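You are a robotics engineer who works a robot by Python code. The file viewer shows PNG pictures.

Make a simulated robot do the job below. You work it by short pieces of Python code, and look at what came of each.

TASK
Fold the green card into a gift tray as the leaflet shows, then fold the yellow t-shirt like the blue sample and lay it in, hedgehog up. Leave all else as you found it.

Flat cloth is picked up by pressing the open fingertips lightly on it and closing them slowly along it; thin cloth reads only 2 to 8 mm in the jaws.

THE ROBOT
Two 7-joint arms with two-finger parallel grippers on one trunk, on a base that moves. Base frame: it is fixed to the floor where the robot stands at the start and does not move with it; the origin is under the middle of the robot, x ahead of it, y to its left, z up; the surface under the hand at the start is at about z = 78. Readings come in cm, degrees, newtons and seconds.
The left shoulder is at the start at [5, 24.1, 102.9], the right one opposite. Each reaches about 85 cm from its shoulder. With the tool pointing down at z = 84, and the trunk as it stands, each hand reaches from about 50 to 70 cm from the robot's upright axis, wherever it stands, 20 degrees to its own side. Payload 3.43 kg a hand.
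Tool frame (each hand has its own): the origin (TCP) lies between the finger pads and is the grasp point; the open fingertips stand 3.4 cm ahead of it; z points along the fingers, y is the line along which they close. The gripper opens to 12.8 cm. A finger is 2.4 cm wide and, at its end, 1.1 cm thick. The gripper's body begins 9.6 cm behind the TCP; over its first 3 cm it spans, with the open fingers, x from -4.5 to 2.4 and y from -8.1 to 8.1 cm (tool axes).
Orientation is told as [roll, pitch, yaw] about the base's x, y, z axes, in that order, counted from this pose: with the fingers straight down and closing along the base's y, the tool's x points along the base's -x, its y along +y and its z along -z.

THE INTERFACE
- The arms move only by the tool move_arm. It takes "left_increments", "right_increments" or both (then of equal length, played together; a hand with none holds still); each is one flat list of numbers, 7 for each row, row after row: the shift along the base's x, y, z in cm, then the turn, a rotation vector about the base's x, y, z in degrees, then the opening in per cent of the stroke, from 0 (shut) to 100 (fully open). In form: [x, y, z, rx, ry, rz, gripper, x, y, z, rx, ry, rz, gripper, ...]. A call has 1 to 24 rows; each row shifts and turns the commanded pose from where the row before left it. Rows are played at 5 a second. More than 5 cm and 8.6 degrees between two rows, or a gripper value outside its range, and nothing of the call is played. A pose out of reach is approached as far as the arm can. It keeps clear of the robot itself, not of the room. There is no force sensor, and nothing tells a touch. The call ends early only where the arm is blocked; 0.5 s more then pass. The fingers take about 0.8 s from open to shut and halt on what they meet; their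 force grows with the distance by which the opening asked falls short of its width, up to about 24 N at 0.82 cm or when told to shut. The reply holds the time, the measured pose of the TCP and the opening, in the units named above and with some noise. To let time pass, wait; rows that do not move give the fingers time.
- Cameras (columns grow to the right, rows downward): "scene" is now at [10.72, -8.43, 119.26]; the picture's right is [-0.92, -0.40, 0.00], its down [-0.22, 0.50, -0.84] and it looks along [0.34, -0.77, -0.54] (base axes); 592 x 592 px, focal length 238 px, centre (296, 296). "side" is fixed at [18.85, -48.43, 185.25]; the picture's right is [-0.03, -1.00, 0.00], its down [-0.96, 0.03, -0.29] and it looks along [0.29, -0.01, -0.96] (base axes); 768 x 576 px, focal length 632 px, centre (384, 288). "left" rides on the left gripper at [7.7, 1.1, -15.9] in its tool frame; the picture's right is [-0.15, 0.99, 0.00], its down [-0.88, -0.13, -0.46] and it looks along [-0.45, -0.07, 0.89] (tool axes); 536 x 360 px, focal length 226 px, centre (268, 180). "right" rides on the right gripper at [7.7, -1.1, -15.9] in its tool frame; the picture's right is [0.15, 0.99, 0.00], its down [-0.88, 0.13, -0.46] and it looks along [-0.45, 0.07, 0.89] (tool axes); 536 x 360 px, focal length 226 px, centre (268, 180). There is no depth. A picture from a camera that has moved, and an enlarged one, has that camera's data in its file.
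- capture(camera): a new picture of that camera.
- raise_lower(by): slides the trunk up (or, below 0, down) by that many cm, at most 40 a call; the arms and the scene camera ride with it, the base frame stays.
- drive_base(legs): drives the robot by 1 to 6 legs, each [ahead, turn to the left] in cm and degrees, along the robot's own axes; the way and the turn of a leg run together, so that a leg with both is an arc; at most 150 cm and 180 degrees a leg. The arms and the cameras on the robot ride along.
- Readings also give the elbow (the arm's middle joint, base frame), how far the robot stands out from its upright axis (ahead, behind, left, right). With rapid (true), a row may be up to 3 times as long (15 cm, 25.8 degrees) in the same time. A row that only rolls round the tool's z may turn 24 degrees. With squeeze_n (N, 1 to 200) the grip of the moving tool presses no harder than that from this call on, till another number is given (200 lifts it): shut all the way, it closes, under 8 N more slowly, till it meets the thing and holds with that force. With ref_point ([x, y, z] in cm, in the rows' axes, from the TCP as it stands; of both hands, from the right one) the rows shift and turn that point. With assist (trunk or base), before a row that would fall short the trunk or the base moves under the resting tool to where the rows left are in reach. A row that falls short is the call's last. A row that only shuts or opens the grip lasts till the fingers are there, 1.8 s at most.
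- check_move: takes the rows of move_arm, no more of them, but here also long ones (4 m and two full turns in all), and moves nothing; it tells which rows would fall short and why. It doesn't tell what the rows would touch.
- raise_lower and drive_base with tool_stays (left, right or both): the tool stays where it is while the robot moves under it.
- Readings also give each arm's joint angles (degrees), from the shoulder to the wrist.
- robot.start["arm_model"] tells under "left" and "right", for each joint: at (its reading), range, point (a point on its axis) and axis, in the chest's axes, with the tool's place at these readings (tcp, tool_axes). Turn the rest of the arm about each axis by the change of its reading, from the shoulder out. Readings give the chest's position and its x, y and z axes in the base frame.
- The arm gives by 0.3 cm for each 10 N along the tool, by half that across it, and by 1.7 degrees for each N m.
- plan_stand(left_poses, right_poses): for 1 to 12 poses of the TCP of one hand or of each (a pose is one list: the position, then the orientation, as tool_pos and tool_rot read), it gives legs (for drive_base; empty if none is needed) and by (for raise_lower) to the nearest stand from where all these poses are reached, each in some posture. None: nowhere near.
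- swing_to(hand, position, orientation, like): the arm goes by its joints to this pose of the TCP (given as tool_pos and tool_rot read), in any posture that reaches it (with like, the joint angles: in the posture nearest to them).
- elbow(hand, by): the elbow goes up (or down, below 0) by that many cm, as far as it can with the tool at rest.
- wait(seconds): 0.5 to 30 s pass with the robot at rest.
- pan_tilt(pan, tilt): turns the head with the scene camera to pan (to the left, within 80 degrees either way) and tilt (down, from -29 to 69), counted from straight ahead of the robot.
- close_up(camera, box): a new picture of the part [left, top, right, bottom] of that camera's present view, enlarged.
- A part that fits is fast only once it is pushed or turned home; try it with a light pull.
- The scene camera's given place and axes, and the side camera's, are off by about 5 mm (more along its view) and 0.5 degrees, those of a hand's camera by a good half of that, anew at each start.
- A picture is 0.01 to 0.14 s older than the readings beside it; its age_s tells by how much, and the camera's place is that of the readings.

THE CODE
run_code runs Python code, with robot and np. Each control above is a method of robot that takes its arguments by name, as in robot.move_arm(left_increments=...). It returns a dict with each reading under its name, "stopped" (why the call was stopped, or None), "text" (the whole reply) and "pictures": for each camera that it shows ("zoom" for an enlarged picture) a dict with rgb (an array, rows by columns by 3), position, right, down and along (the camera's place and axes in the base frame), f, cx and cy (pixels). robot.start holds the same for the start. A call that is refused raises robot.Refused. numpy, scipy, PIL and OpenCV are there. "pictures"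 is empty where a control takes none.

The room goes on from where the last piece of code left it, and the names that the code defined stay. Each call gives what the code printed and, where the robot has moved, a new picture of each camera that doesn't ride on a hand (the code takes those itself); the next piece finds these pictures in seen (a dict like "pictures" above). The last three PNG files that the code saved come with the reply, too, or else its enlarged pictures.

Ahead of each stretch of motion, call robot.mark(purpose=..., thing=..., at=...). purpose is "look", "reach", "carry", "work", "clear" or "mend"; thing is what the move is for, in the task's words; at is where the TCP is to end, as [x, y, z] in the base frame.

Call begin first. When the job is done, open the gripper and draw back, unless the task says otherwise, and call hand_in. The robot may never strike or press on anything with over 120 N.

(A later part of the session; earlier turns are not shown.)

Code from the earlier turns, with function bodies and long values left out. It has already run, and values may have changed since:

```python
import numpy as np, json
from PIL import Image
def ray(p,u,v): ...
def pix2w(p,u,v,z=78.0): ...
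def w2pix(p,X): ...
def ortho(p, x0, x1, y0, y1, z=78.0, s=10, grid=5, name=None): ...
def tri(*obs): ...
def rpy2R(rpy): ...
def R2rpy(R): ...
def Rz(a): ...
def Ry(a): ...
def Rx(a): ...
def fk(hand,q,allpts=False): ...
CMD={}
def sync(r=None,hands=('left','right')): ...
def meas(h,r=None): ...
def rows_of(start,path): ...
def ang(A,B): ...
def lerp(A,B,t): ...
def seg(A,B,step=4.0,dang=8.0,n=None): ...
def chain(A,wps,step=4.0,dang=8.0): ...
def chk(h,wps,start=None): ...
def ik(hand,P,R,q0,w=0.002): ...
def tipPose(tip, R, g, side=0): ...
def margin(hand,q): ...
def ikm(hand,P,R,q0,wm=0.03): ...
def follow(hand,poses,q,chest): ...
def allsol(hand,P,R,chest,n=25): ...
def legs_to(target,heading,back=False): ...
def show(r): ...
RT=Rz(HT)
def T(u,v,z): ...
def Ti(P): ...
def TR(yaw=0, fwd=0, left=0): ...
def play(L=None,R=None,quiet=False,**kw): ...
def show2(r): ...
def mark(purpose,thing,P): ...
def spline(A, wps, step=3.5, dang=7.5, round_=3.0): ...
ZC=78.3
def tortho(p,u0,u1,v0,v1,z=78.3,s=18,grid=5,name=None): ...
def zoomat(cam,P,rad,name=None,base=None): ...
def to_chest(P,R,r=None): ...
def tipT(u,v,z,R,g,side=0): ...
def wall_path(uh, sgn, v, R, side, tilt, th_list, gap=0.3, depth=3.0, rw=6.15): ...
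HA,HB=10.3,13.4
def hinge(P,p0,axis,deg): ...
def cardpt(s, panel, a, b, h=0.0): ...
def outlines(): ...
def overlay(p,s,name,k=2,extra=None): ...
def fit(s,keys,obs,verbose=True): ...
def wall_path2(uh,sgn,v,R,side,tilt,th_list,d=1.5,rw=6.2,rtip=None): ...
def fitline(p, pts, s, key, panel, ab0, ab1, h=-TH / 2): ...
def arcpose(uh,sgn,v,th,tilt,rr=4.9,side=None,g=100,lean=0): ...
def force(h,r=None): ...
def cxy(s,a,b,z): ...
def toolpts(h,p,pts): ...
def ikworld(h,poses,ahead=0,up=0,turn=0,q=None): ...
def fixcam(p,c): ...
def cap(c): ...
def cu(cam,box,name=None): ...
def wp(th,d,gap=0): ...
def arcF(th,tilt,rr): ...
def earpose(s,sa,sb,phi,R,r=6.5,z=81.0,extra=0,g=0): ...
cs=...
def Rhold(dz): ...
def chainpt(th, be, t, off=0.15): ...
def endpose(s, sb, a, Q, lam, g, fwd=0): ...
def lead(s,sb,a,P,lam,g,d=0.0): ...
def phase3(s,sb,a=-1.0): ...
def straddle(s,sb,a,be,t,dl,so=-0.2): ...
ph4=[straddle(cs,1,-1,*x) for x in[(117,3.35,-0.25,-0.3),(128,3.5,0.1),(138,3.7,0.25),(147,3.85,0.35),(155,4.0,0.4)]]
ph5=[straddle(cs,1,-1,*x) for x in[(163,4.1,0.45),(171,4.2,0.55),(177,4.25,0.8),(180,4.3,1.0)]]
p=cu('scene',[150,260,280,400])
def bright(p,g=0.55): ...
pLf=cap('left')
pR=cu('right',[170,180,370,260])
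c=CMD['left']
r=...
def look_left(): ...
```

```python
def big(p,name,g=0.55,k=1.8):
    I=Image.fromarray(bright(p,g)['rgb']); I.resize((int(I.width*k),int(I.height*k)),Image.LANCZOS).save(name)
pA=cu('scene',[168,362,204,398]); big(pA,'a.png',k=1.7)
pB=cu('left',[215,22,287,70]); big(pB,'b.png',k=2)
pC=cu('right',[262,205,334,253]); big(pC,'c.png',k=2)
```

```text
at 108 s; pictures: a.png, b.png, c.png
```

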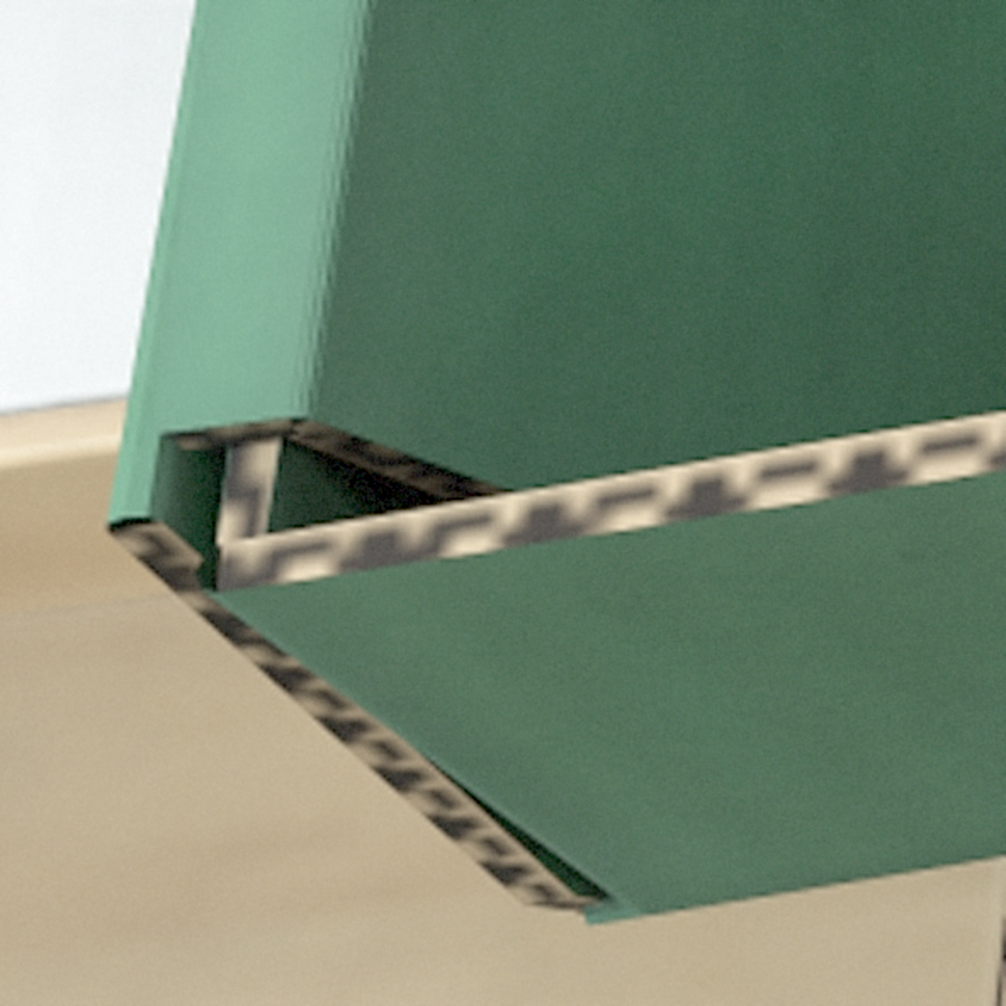

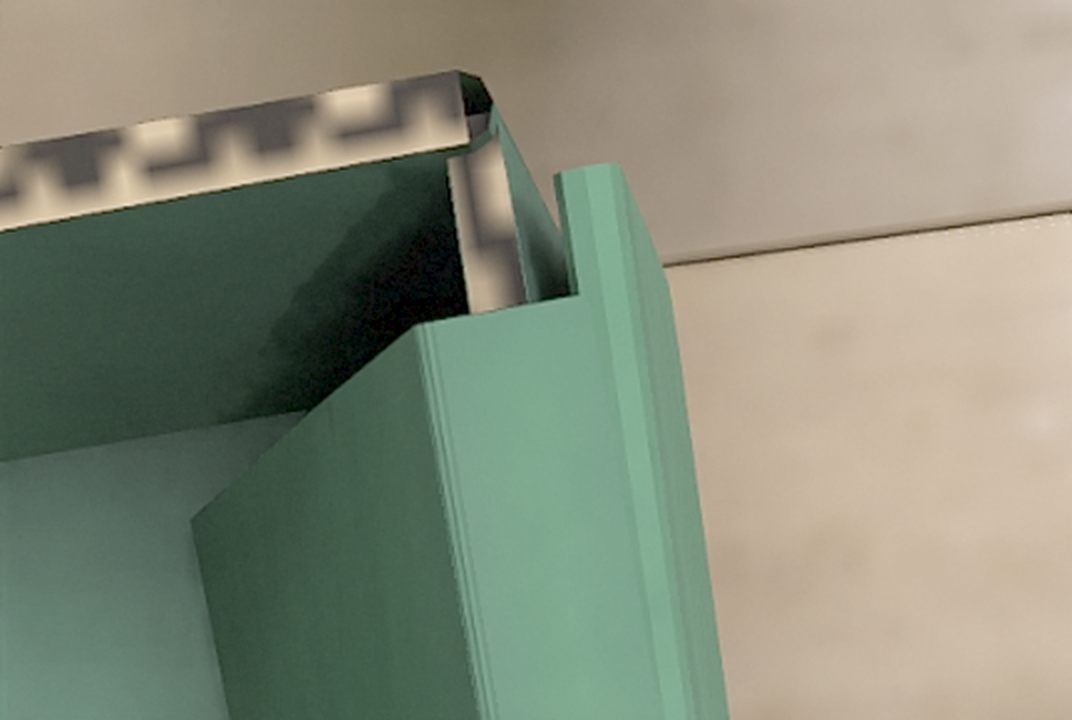

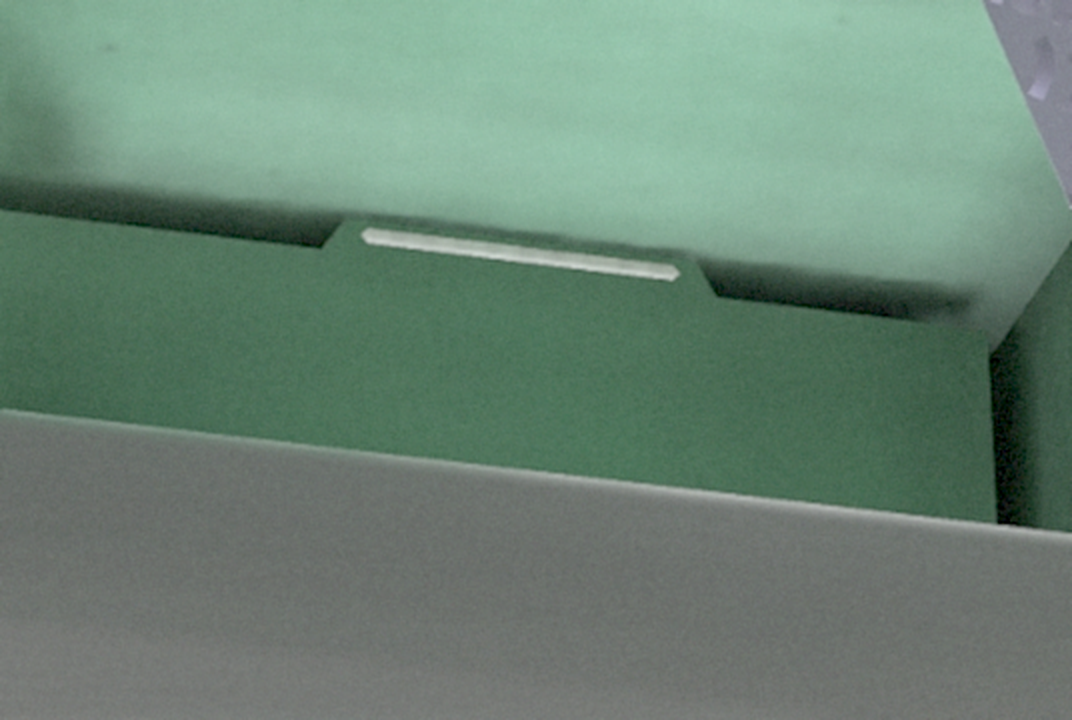

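```python
def oncard(p,x,y,a,s=None,sb=1):
    s=s or cs; o,d=ray(p,x,y); Rc=RT@Rz(s['yaw']); o=Rc.T@(o-T(s['u'],s['v'],0)); d=Rc.T@d
    X=o+d*(a-o[0])/d[0]; return np.array([HB-sb*X[1],X[2]-ZC])
for n,x,y,a in[('outer top, out face',110,523,-10.35),('outer top, in face',155,521,-10.35),('strip h2 in',163,438,-9.95),('strip h3 top',303,418,-9.95),('h3 inner corner',292,436,-9.95),('inner wall face lower',495,492,-9.9),
  ('outer bottom out',530,905,-10.35),('wall top out corner',216,590,-10.8),('wall bottom out',592,922,-10.55)]:
    print(n,oncard(pA,x/1.7,y/1.7,a))
for n,x,y,a in[('h3 top',418,324,-9.95),('bottom corner',192,518,-9.65),('h2',578,294,-9.95),('outer in',556,175,-10.35),('outer out',620,165,-10.35)]:
    print('L',n,oncard(pB,x/2,y/2,a))
print('R corner',oncard(pC,990/2,333/2,-9.65))
def cardco(X,s=None):
    s=s or cs; X=(RT@Rz(s['yaw'])).T@(X-T(s['u'],s['v'],0)); return np.array([X[0],HB-abs(X[1]),X[2]-ZC])
print('corner',cardco(tri((pB,192/2,518/2),(pC,990/2,333/2))[0]))
print('h3',cardco(tri((pB,418/2,324/2),(pA,303/1.7,418/1.7))[0]))
print('outer top',cardco(tri((pB,556/2,175/2),(pA,155/1.7,521/1.7))[0]))
print('wall top',cardco(tri((pB,460/2,70/2),(pA,216/1.7,590/1.7))[0]))
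print('tab',cardco(pix2w(pC,343/2,220/2,ZC+0.1)),cardco(pix2w(pC,695/2,257/2,ZC+0.1)))
```

```text
outer top, out face [-0.29  6.44]
outer top, in face [-0.09  6.38]
strip h2 in [-0.09  6.44]
strip h3 top [0.57 6.41]
h3 inner corner [0.45 6.22]
inner wall face lower [1.03 5.07]
outer bottom out [-0.27  0.57]
wall top out corner [0.3  6.47]
wall bottom out [0.13 0.69]
L h3 top [0.51 7.16]
L bottom corner [2.35 2.05]
L h2 [-0.12  7.27]
L outer in [-0.09  7.12]
L outer out [-0.34  7.09]
R corner [2.59 0.56]
corner [-9.68  2.59  0.55]
h3 [-9.99  0.59  6.48]
outer top [-10.41  -0.05   6.49]
wall top [-10.8    0.27   6.44]
tab [-3.93  2.38  0.1 ] [-7.06  2.49  0.1 ]
at 108 s; pictures: none, as the robot has not moved
```

```python
cs['v']=10.5
def grip(s,sb,a,sI,sO,z,g=None,lam=0):
    w=sI-sO; g=w if g is None else g
    return endpose(s,sb,a,np.array([(sI+sO)/2+g/2,z]),lam,g)
# z is counted from the hinge plane (78.18); the floor is at +0.12
pl=[grip(cs,1,-1,2.3,-0.45,2.85,2.6),grip(cs,1,-1,2.5,-0.4,2.2),grip(cs,1,-1,2.75,-0.4,1.3),grip(cs,1,-1,2.9,-0.4,0.5),grip(cs,1,-1,2.9,-0.4,0.2),grip(cs,1,-1,2.9,-0.4,0.2)]
mark('mend','green card, left inner wall',pl[-1][0])
r=play(L=pl,R=[Rhold(-0.85),Rhold(-1.1),Rhold(-1.4)]); print(force('left'),force('right'))
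look_left()
```

```text
t 109.0 stopped None base [-11.57, -78.17, -17.8] chest z 102.95
  left uvz [ 5.85 22.51 81.84] rot [ 0.1 -0.1  1.7] w 3.31 cmd-meas [ 0.03  0.11 -0.06] dang 0.2 [ 88  40 -83 119 -89  96 -95]
  right uvz [ 7.28  9.23 81.85] rot [ -0.1 -22.6  91.6] w 10.01 cmd-meas [-0.08 -0.   -1.35] dang 0.8 [ 102   29 -103  109  105  -59  -19]
[-2.16 -7.19  1.99] [ 5.07 15.99 51.54]
at 109 s; pictures: scene, side, a.png, b.png
```

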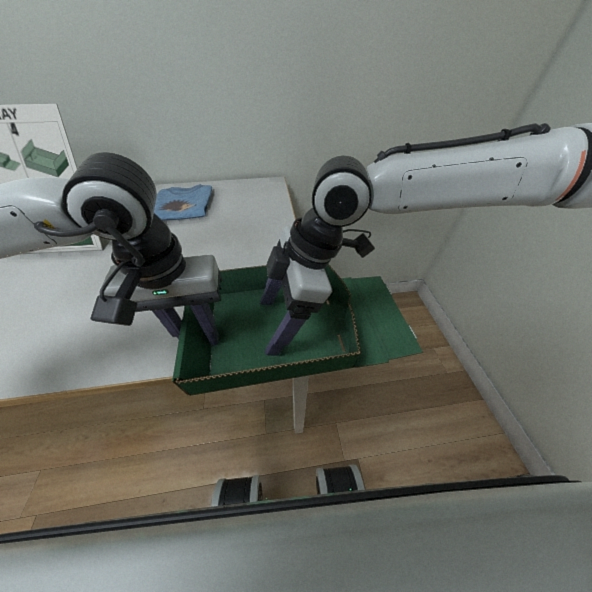

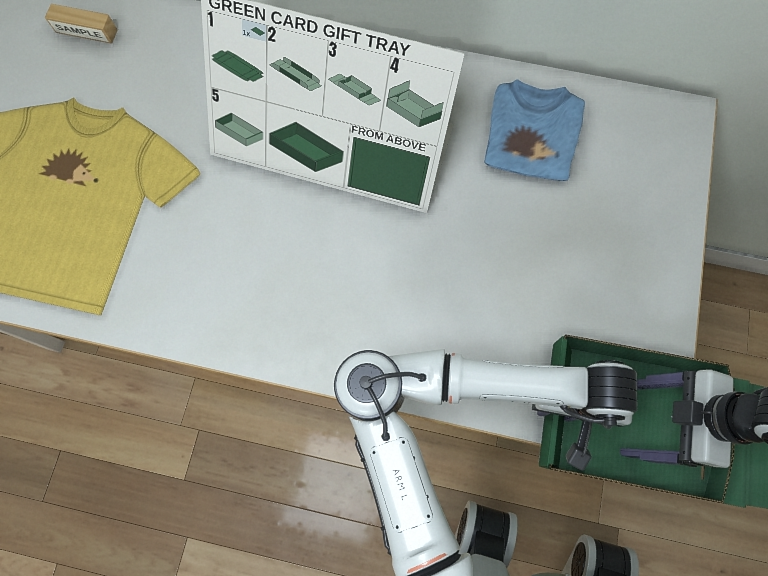

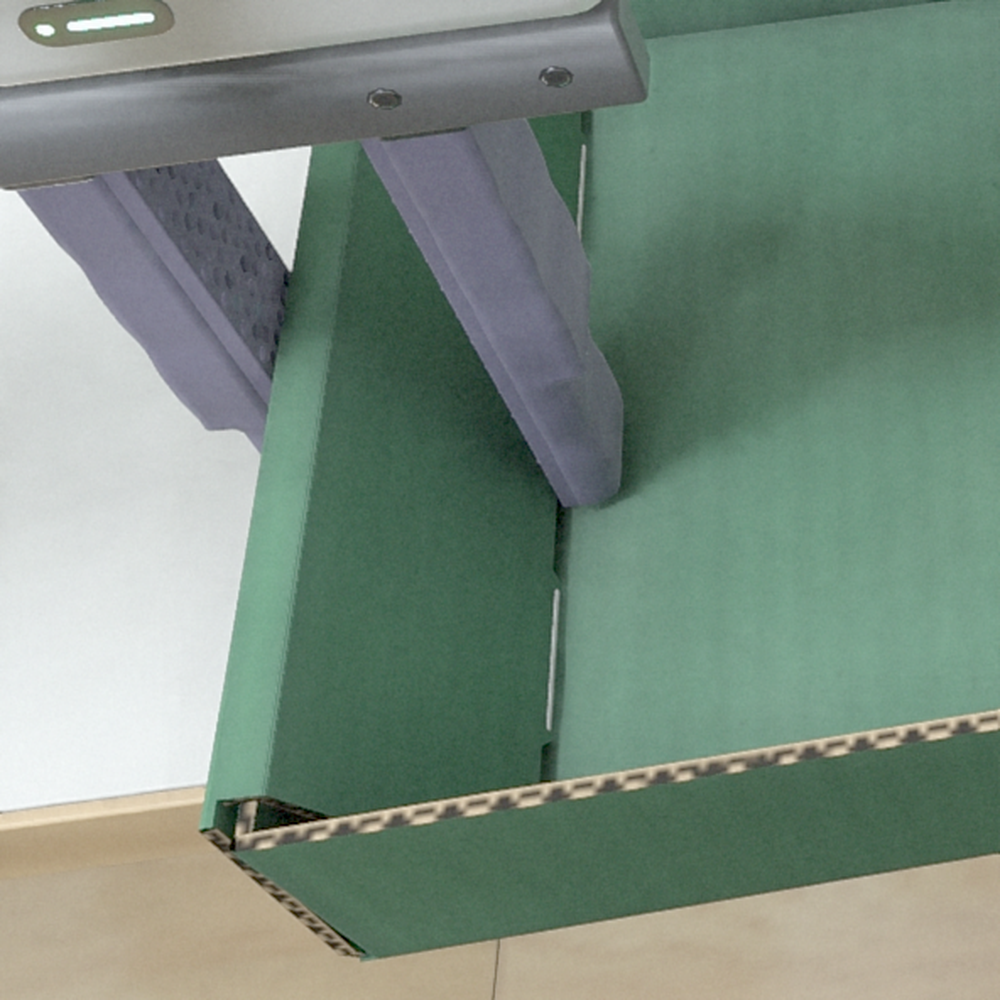

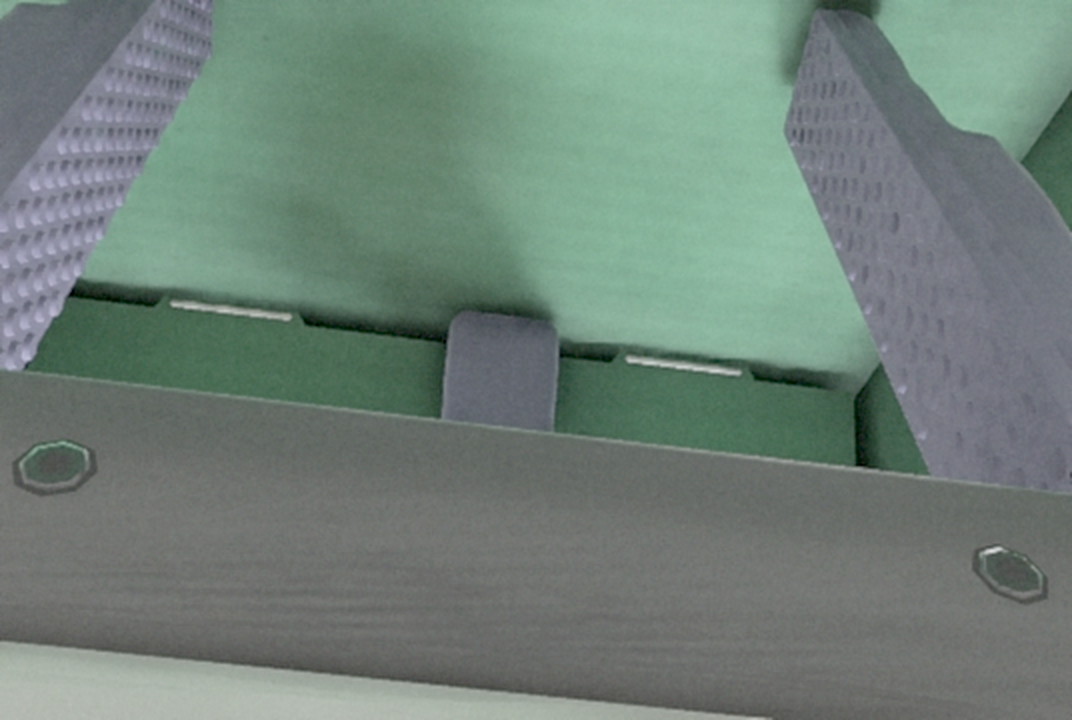

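```python
def gc(s,sb,a,c,z,g,lam=0): return endpose(s,sb,a,np.array([c+g/2,z]),lam,g)
pl=[gc(cs,1,-1,1.15,0.25,2.5),gc(cs,1,-1,0.95,0.5,1.6),gc(cs,1,-1,0.7,0.75,0.7),gc(cs,1,-1,0.45,0.9,0),gc(cs,1,-1,0.3,0.95,0),gc(cs,1,-1,0.3,0.95,0),gc(cs,1,-1,0.3,0.95,0)]
mark('work','green card, left inner wall',pl[-1][0])
r=play(L=pl); print(force('left'),force('right'))
look_left()
```

```text
t 110.5 stopped None base [-11.57, -78.16, -17.8] chest z 102.95
  left uvz [ 5.85 23.59 82.5 ] rot [ 0.1 -0.2  1.6] w 0.86 cmd-meas [ 0.01 -0.02  0.03] dang 0.2 [ 88  42 -82 120 -88  96 -96]
  right uvz [ 7.29  9.27 81.85] rot [ -0.1 -22.6  91.6] w 10.01 cmd-meas [-0.09 -0.04 -1.35] dang 0.8 [ 102   29 -103  109  105  -58  -19]
[-0.44  1.12 -1.  ] [ 5.7  18.69 52.05]
at 111 s; pictures: scene, side, a.png, b.png
```

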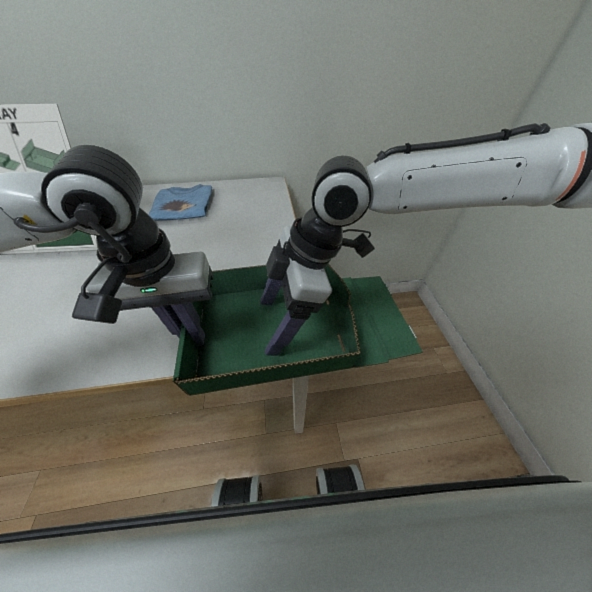

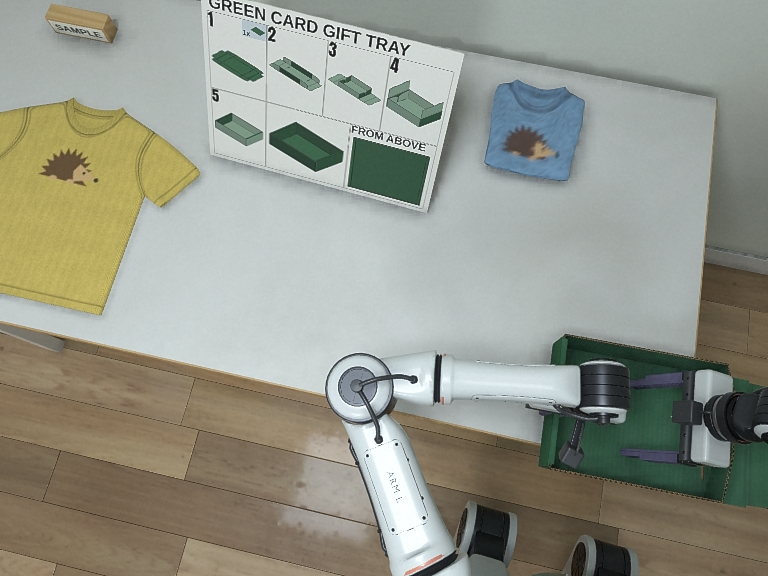

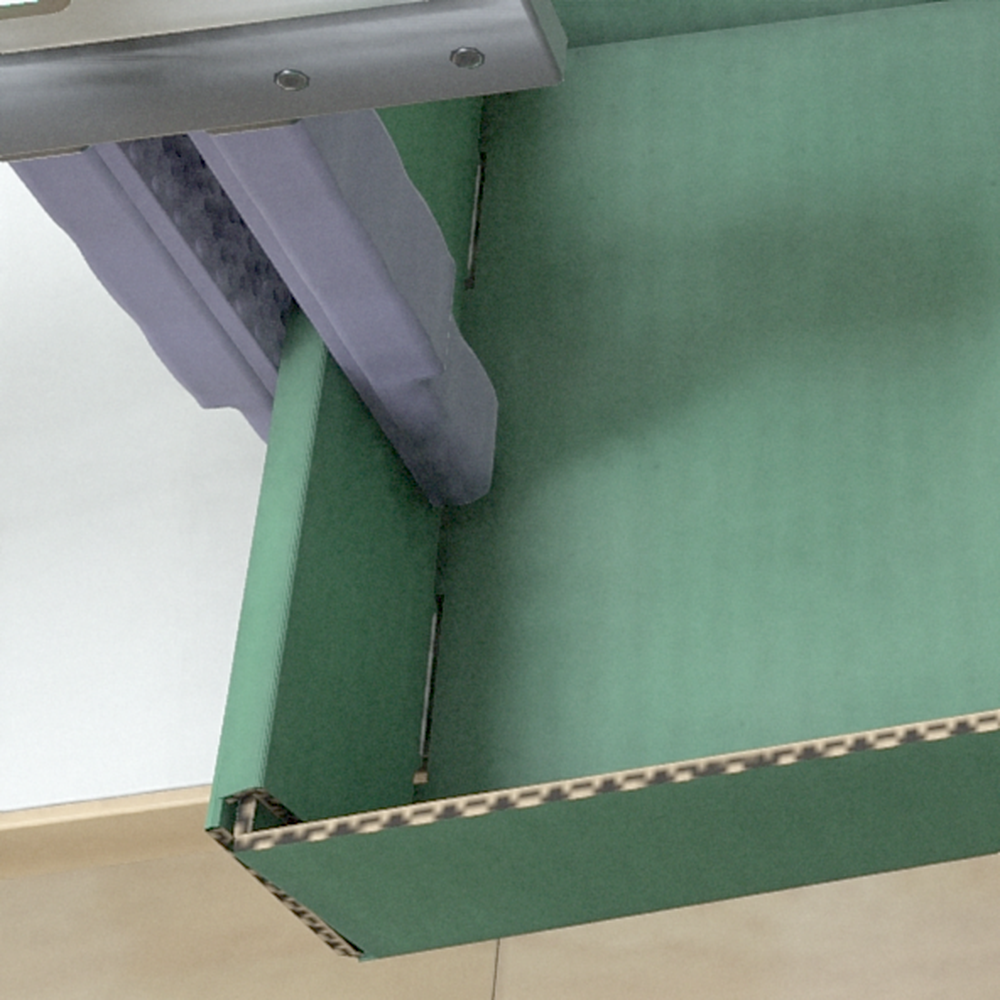

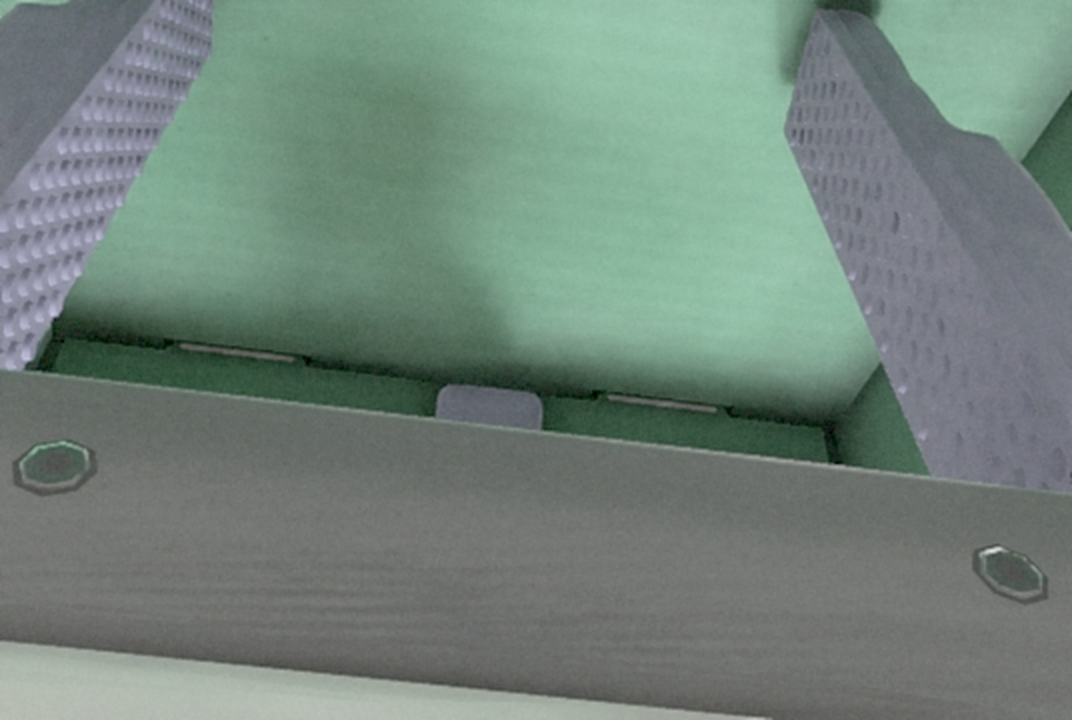

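```python
pl=[gc(cs,1,-1,0.3,z,0) for z in(0.55,0.15,-0.25,-0.6,-0.6)]
r=play(L=pl,R=[Rhold(-1.0),Rhold(-0.6),Rhold(-0.4)]); print(force('left'),force('right'))
print([k for k in r.keys()])
look_left()
pA=cu('scene',[168,362,204,398]); big(pA,'c.png',k=1.2)
```

```text
t 111.6 stopped None base [-11.56, -78.16, -17.8] chest z 102.96
  left uvz [ 5.92 23.56 82.13] rot [ 0.1 -0.4  1.6] w 0.94 cmd-meas [-0.06  0.01 -1.15] dang 0.4 [ 88  42 -82 120 -88  96 -97]
  right uvz [ 7.25  9.26 81.9 ] rot [ -0.5 -22.3  91.5] w 9.96 cmd-meas [-0.05 -0.03 -0.4 ] dang 0.3 [ 102   29 -103  109  105  -59  -19]
[ 4.37 -0.38 38.35] [ 3.47  6.79 15.56]
['stopped', 'text', 'time', 'left_tool_pos', 'left_tool_rot', 'left_gripper_width', 'left_joint angles', 'left_elbow', 'right_tool_pos', 'right_tool_rot', 'right_gripper_width', 'right_joint angles', 'right_elbow', "left joints allow a turn about the tool's z of", "right joints allow a turn about the tool's z of", 'trunk travel left (down, up)', 'robot x, y, heading', 'stands out', 'chest position', 'chest axes', 'head pan, tilt', 'pictures']
at 112 s; pictures: scene, side, a.png, b.png, c.png
```

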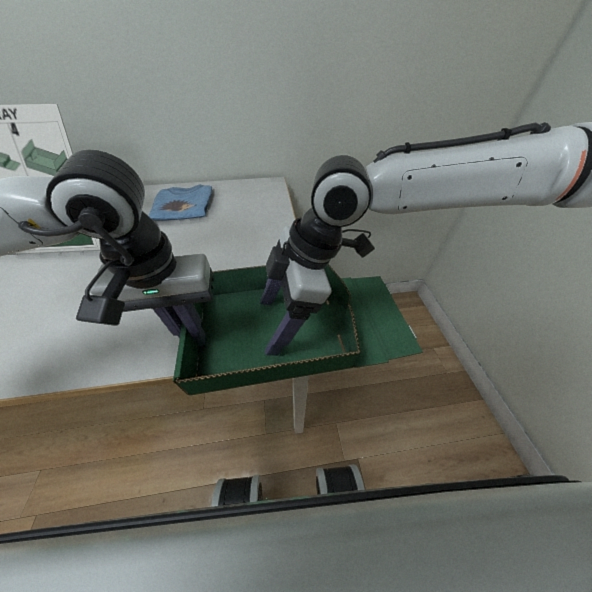

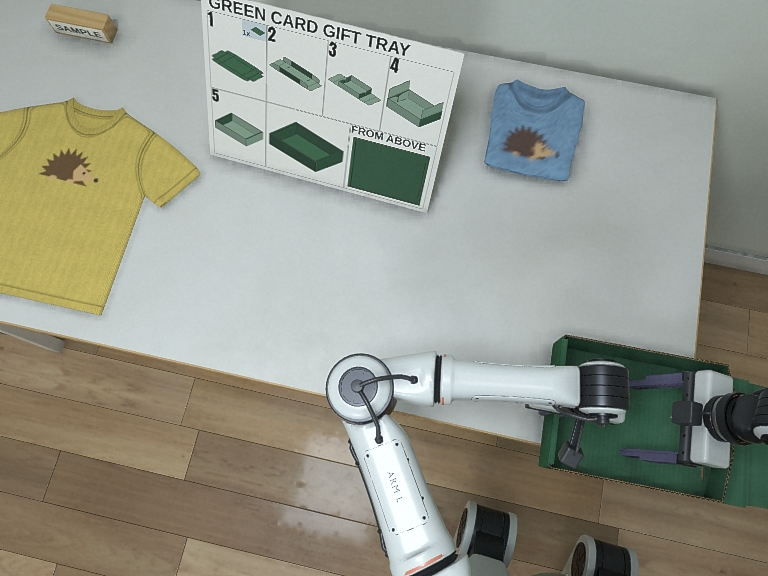

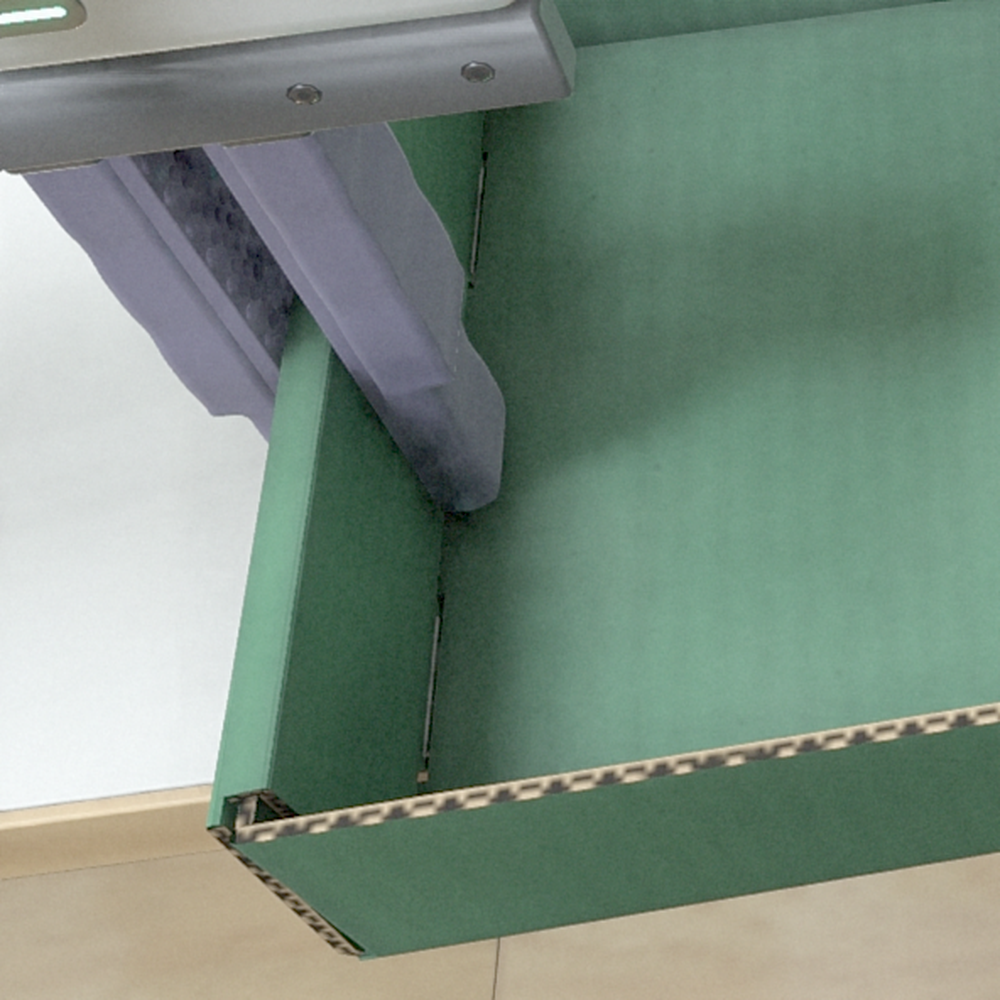

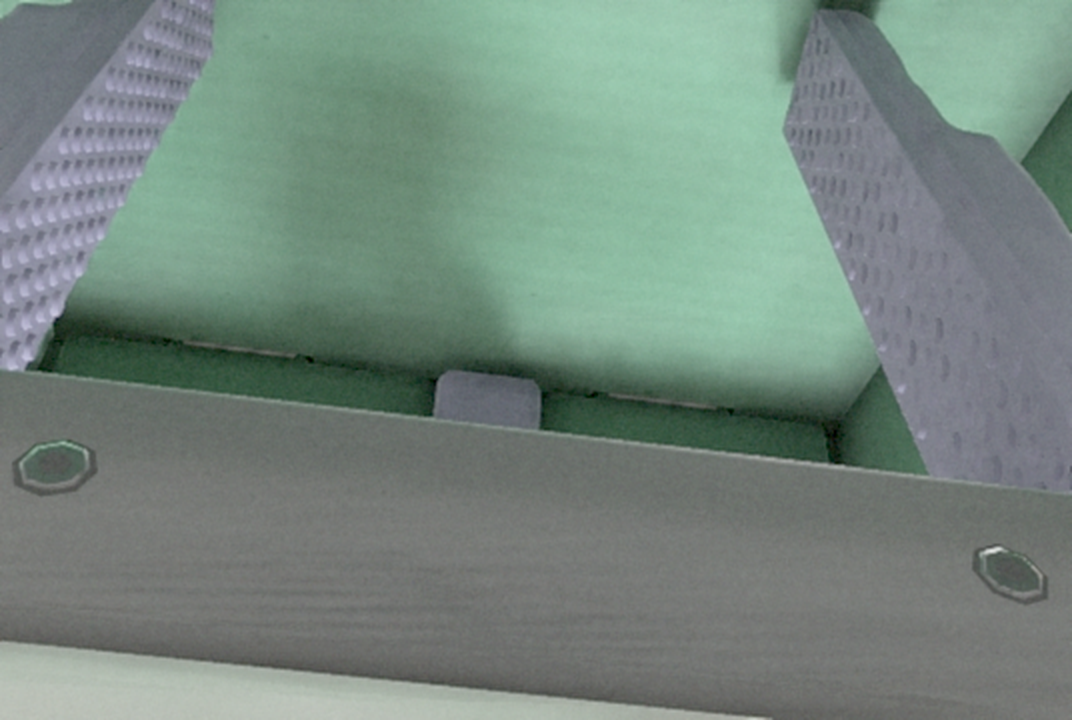

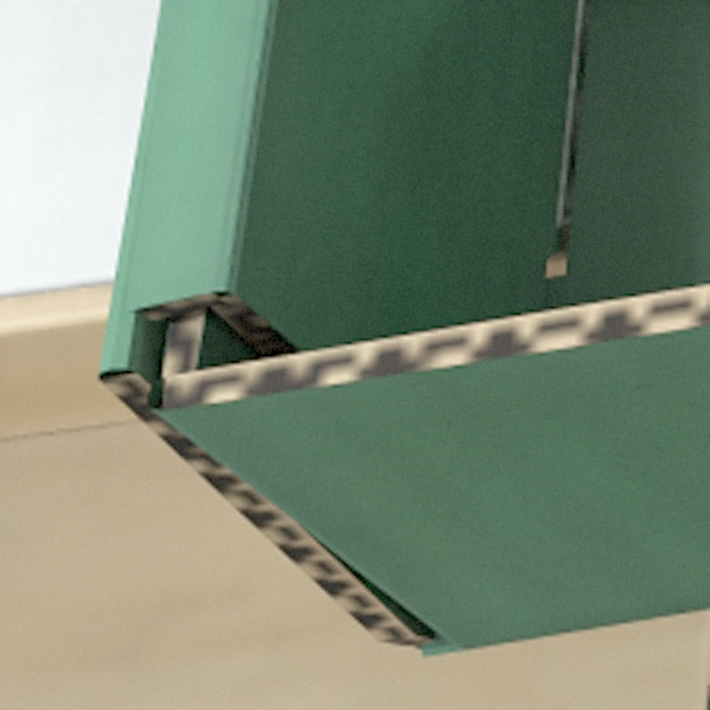

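```python
a0=CMD['left']
pl=[gc(cs,1,-1,0.3,0.2,0),gc(cs,1,-1,0.3,0.55,1.2),gc(cs,1,-1,0.35,0.7,2.6),gc(cs,1,-1,0.4,1.2,3.0),gc(cs,1,-1,0.5,3.0,3.0),gc(cs,1,-1,0.5,5.5,3.0),gc(cs,1,-1,0.6,8.0,3.0)]
st0R=lead(cs,-1,0,chainpt(0,0,6.1)+[-0.25,0],42,0,2.4)
w1=lead(cs,-1,0,np.array([-13.5,4.5]),40,0); w2=lead(cs,-1,0,np.array([-14.7,0.0]),42,0)
b0=CMD['right']; upR=(b0[0]+RT@[0,-2,9.5],TR(80,left=22),30)
over=lead(cs,-1,0,np.array([-3.0,9.5]),30,0); over=(over[0],TR(35,left=30),0)
pr=spline(b0,[upR,over,w1,w2,st0R],step=3.2,dang=8.0,round_=2.0)
pr=[(x[0],x[1],g_) for x,g_ in zip(pr,[78,70,50,25]+[0]*30)]
print(len(pr),chk('right',pr[::2]+[pr[-1]]))
mark('clear','green card, left end wall',pl[-1][0])
r=play(L=pl,R=[b0]*5+pr[:2])
pLf=cap('left'); big(pLf,'b.png',0.7,2)
p=cu('scene',[150,260,280,400]); big(p,'a.png',k=1.7)
```

```text
16 every row is in reach
t 114.0 stopped None base [-11.57, -78.16, -17.8] chest z 102.84
  left uvz [ 5.97 23.21 89.56] rot [0.2 0.  1.6] w 3.0 cmd-meas [-0.1   0.06  0.02] dang 0.2 [ 98  39 -79 116 -77 102 -96]
  right uvz [ 7.2   7.9  87.47] rot [  2.1 -22.1  83.8] w 9.0 cmd-meas [-0.    0.07 -0.01] dang 0.3 [108  32 -99 110 112 -64 -13]
at 114 s; pictures: scene, side, b.png, a.png
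```

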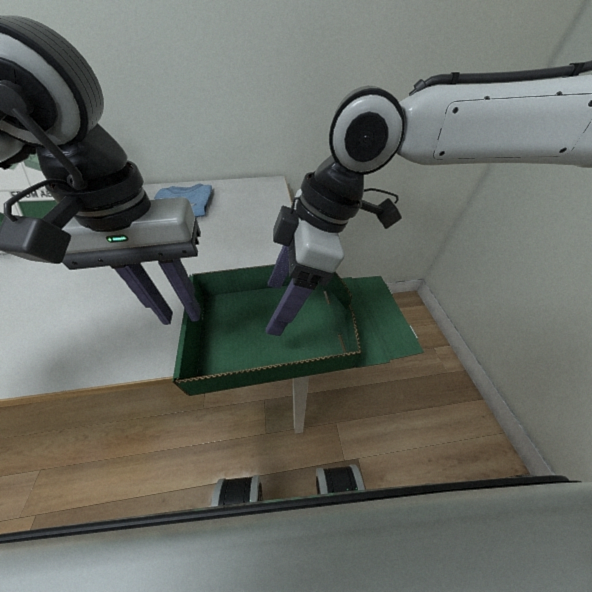

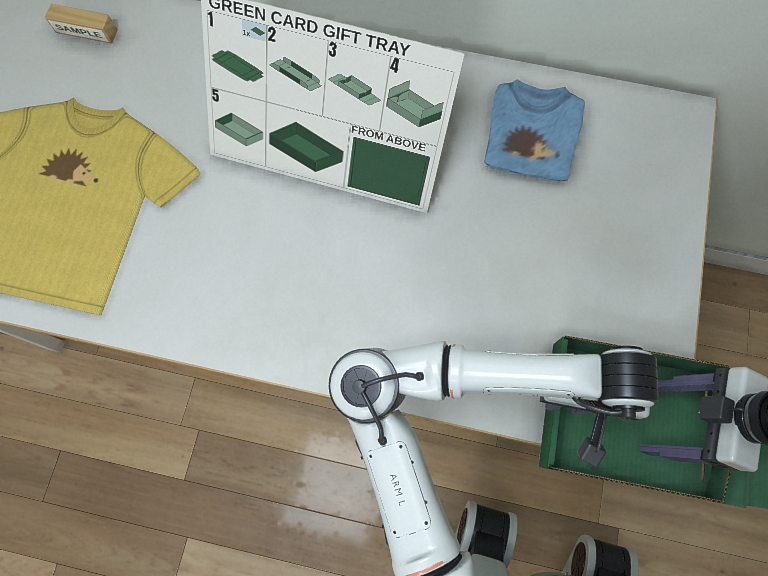

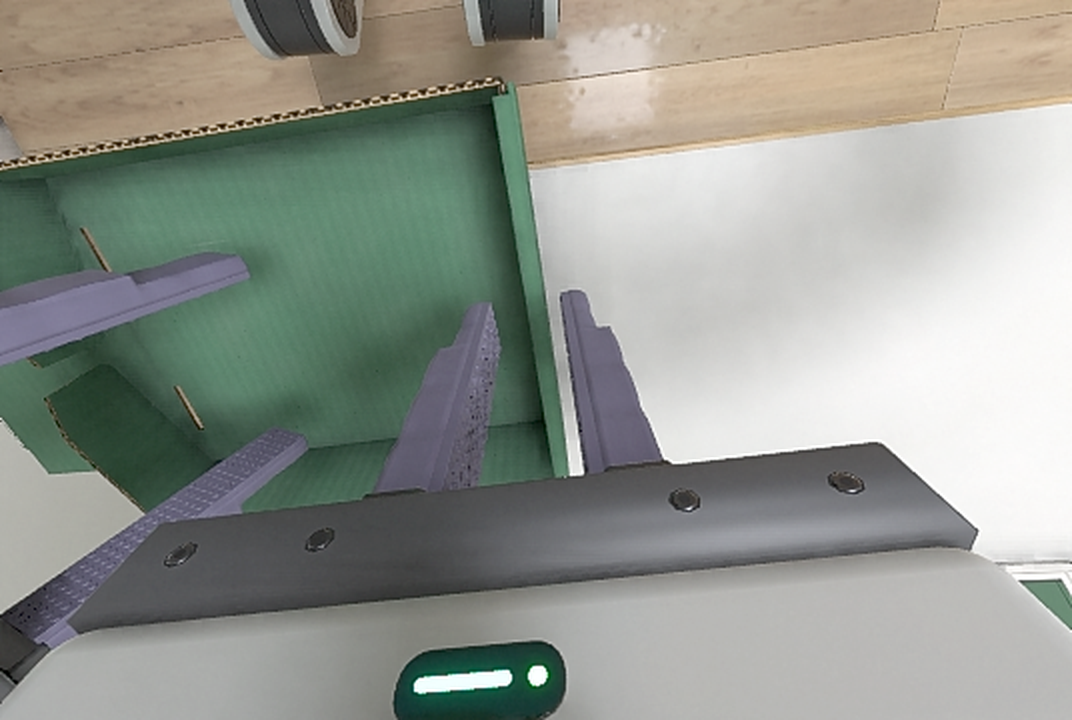

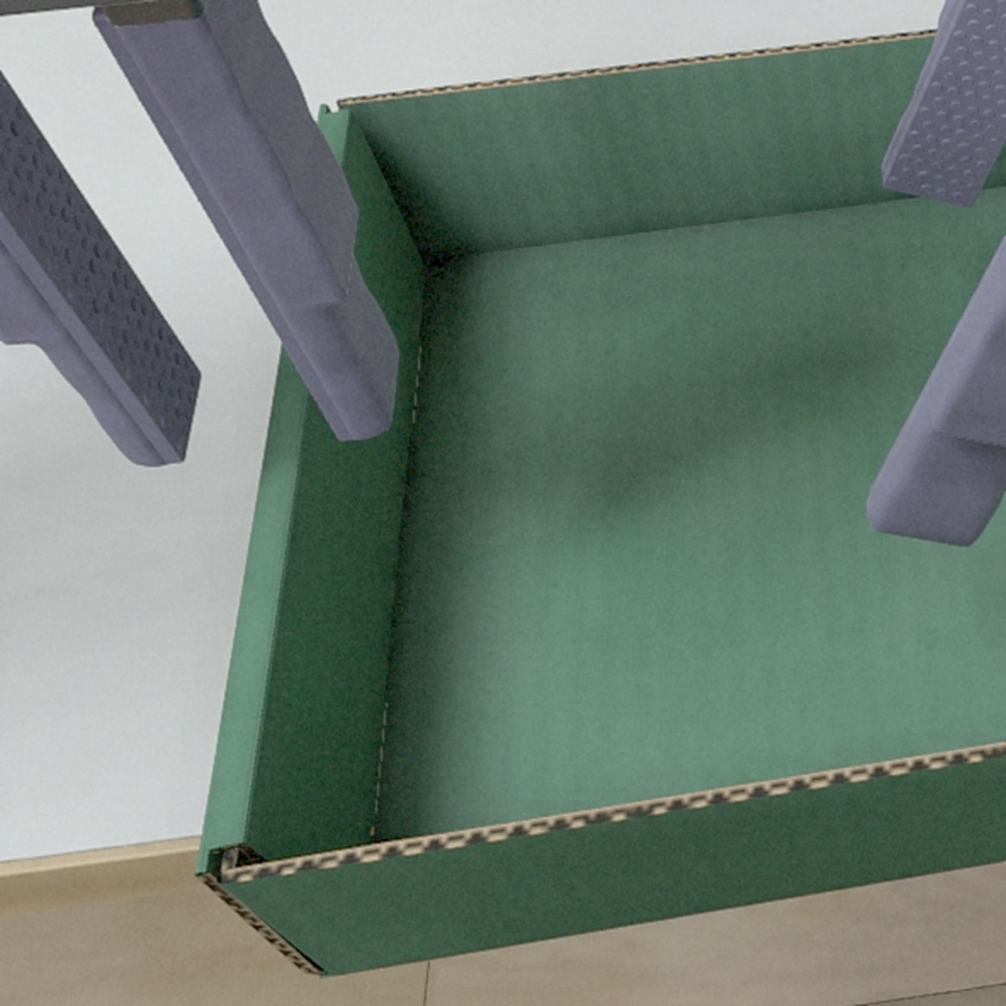

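```python
LH=TR(1.5,left=-25)
def Lhold(dz): return tipPose(cxy(cs,0,1.5,ZC+0.46+dz),LH,0)
a0=CMD['left']
pl=spline(a0,[(Lhold(7.0)[0]+RT@[0,3,0],TR(1.5,left=-18),0),Lhold(4),Lhold(0.7)],step=2.0,round_=2)+[Lhold(0.1),Lhold(-0.4),Lhold(-0.8)]
pl=[(x[0],x[1],0) for x in pl]
mark('reach','green card, right end wall',st0R[0])
r=play(L=[a0]*2+pl,R=pr[2:]); print(force('left'))
cs.update(eNR=80,eFR=75)
p=cu('scene',[200,220,500,430]); overlay(p,cs,'a.png',k=1.7)
pR=cap('right'); overlay(pR,cs,'b.png')
pLf=cap('left'); overlay(pLf,cs,'c.png')
```

```text
t 117.1 stopped None base [-11.56, -78.16, -17.8] chest z 102.87
  left uvz [ 7.28 13.38 81.67] rot [-25.6   0.4   1.3] w 0.0 cmd-meas [-0.12  0.06 -0.63] dang 0.7 [  79   40  -78  117  -90   73 -100]
  right uvz [  7.89 -17.89  77.97] rot [42.2  0.1  1.5] w 0.0 cmd-meas [0.05 0.07 0.07] dang 0.2 [  97   72 -112   98  134  -65    4]
[  8.15 -11.6   25.62]
at 117 s; pictures: scene, side, a.png, b.png, c.png
```

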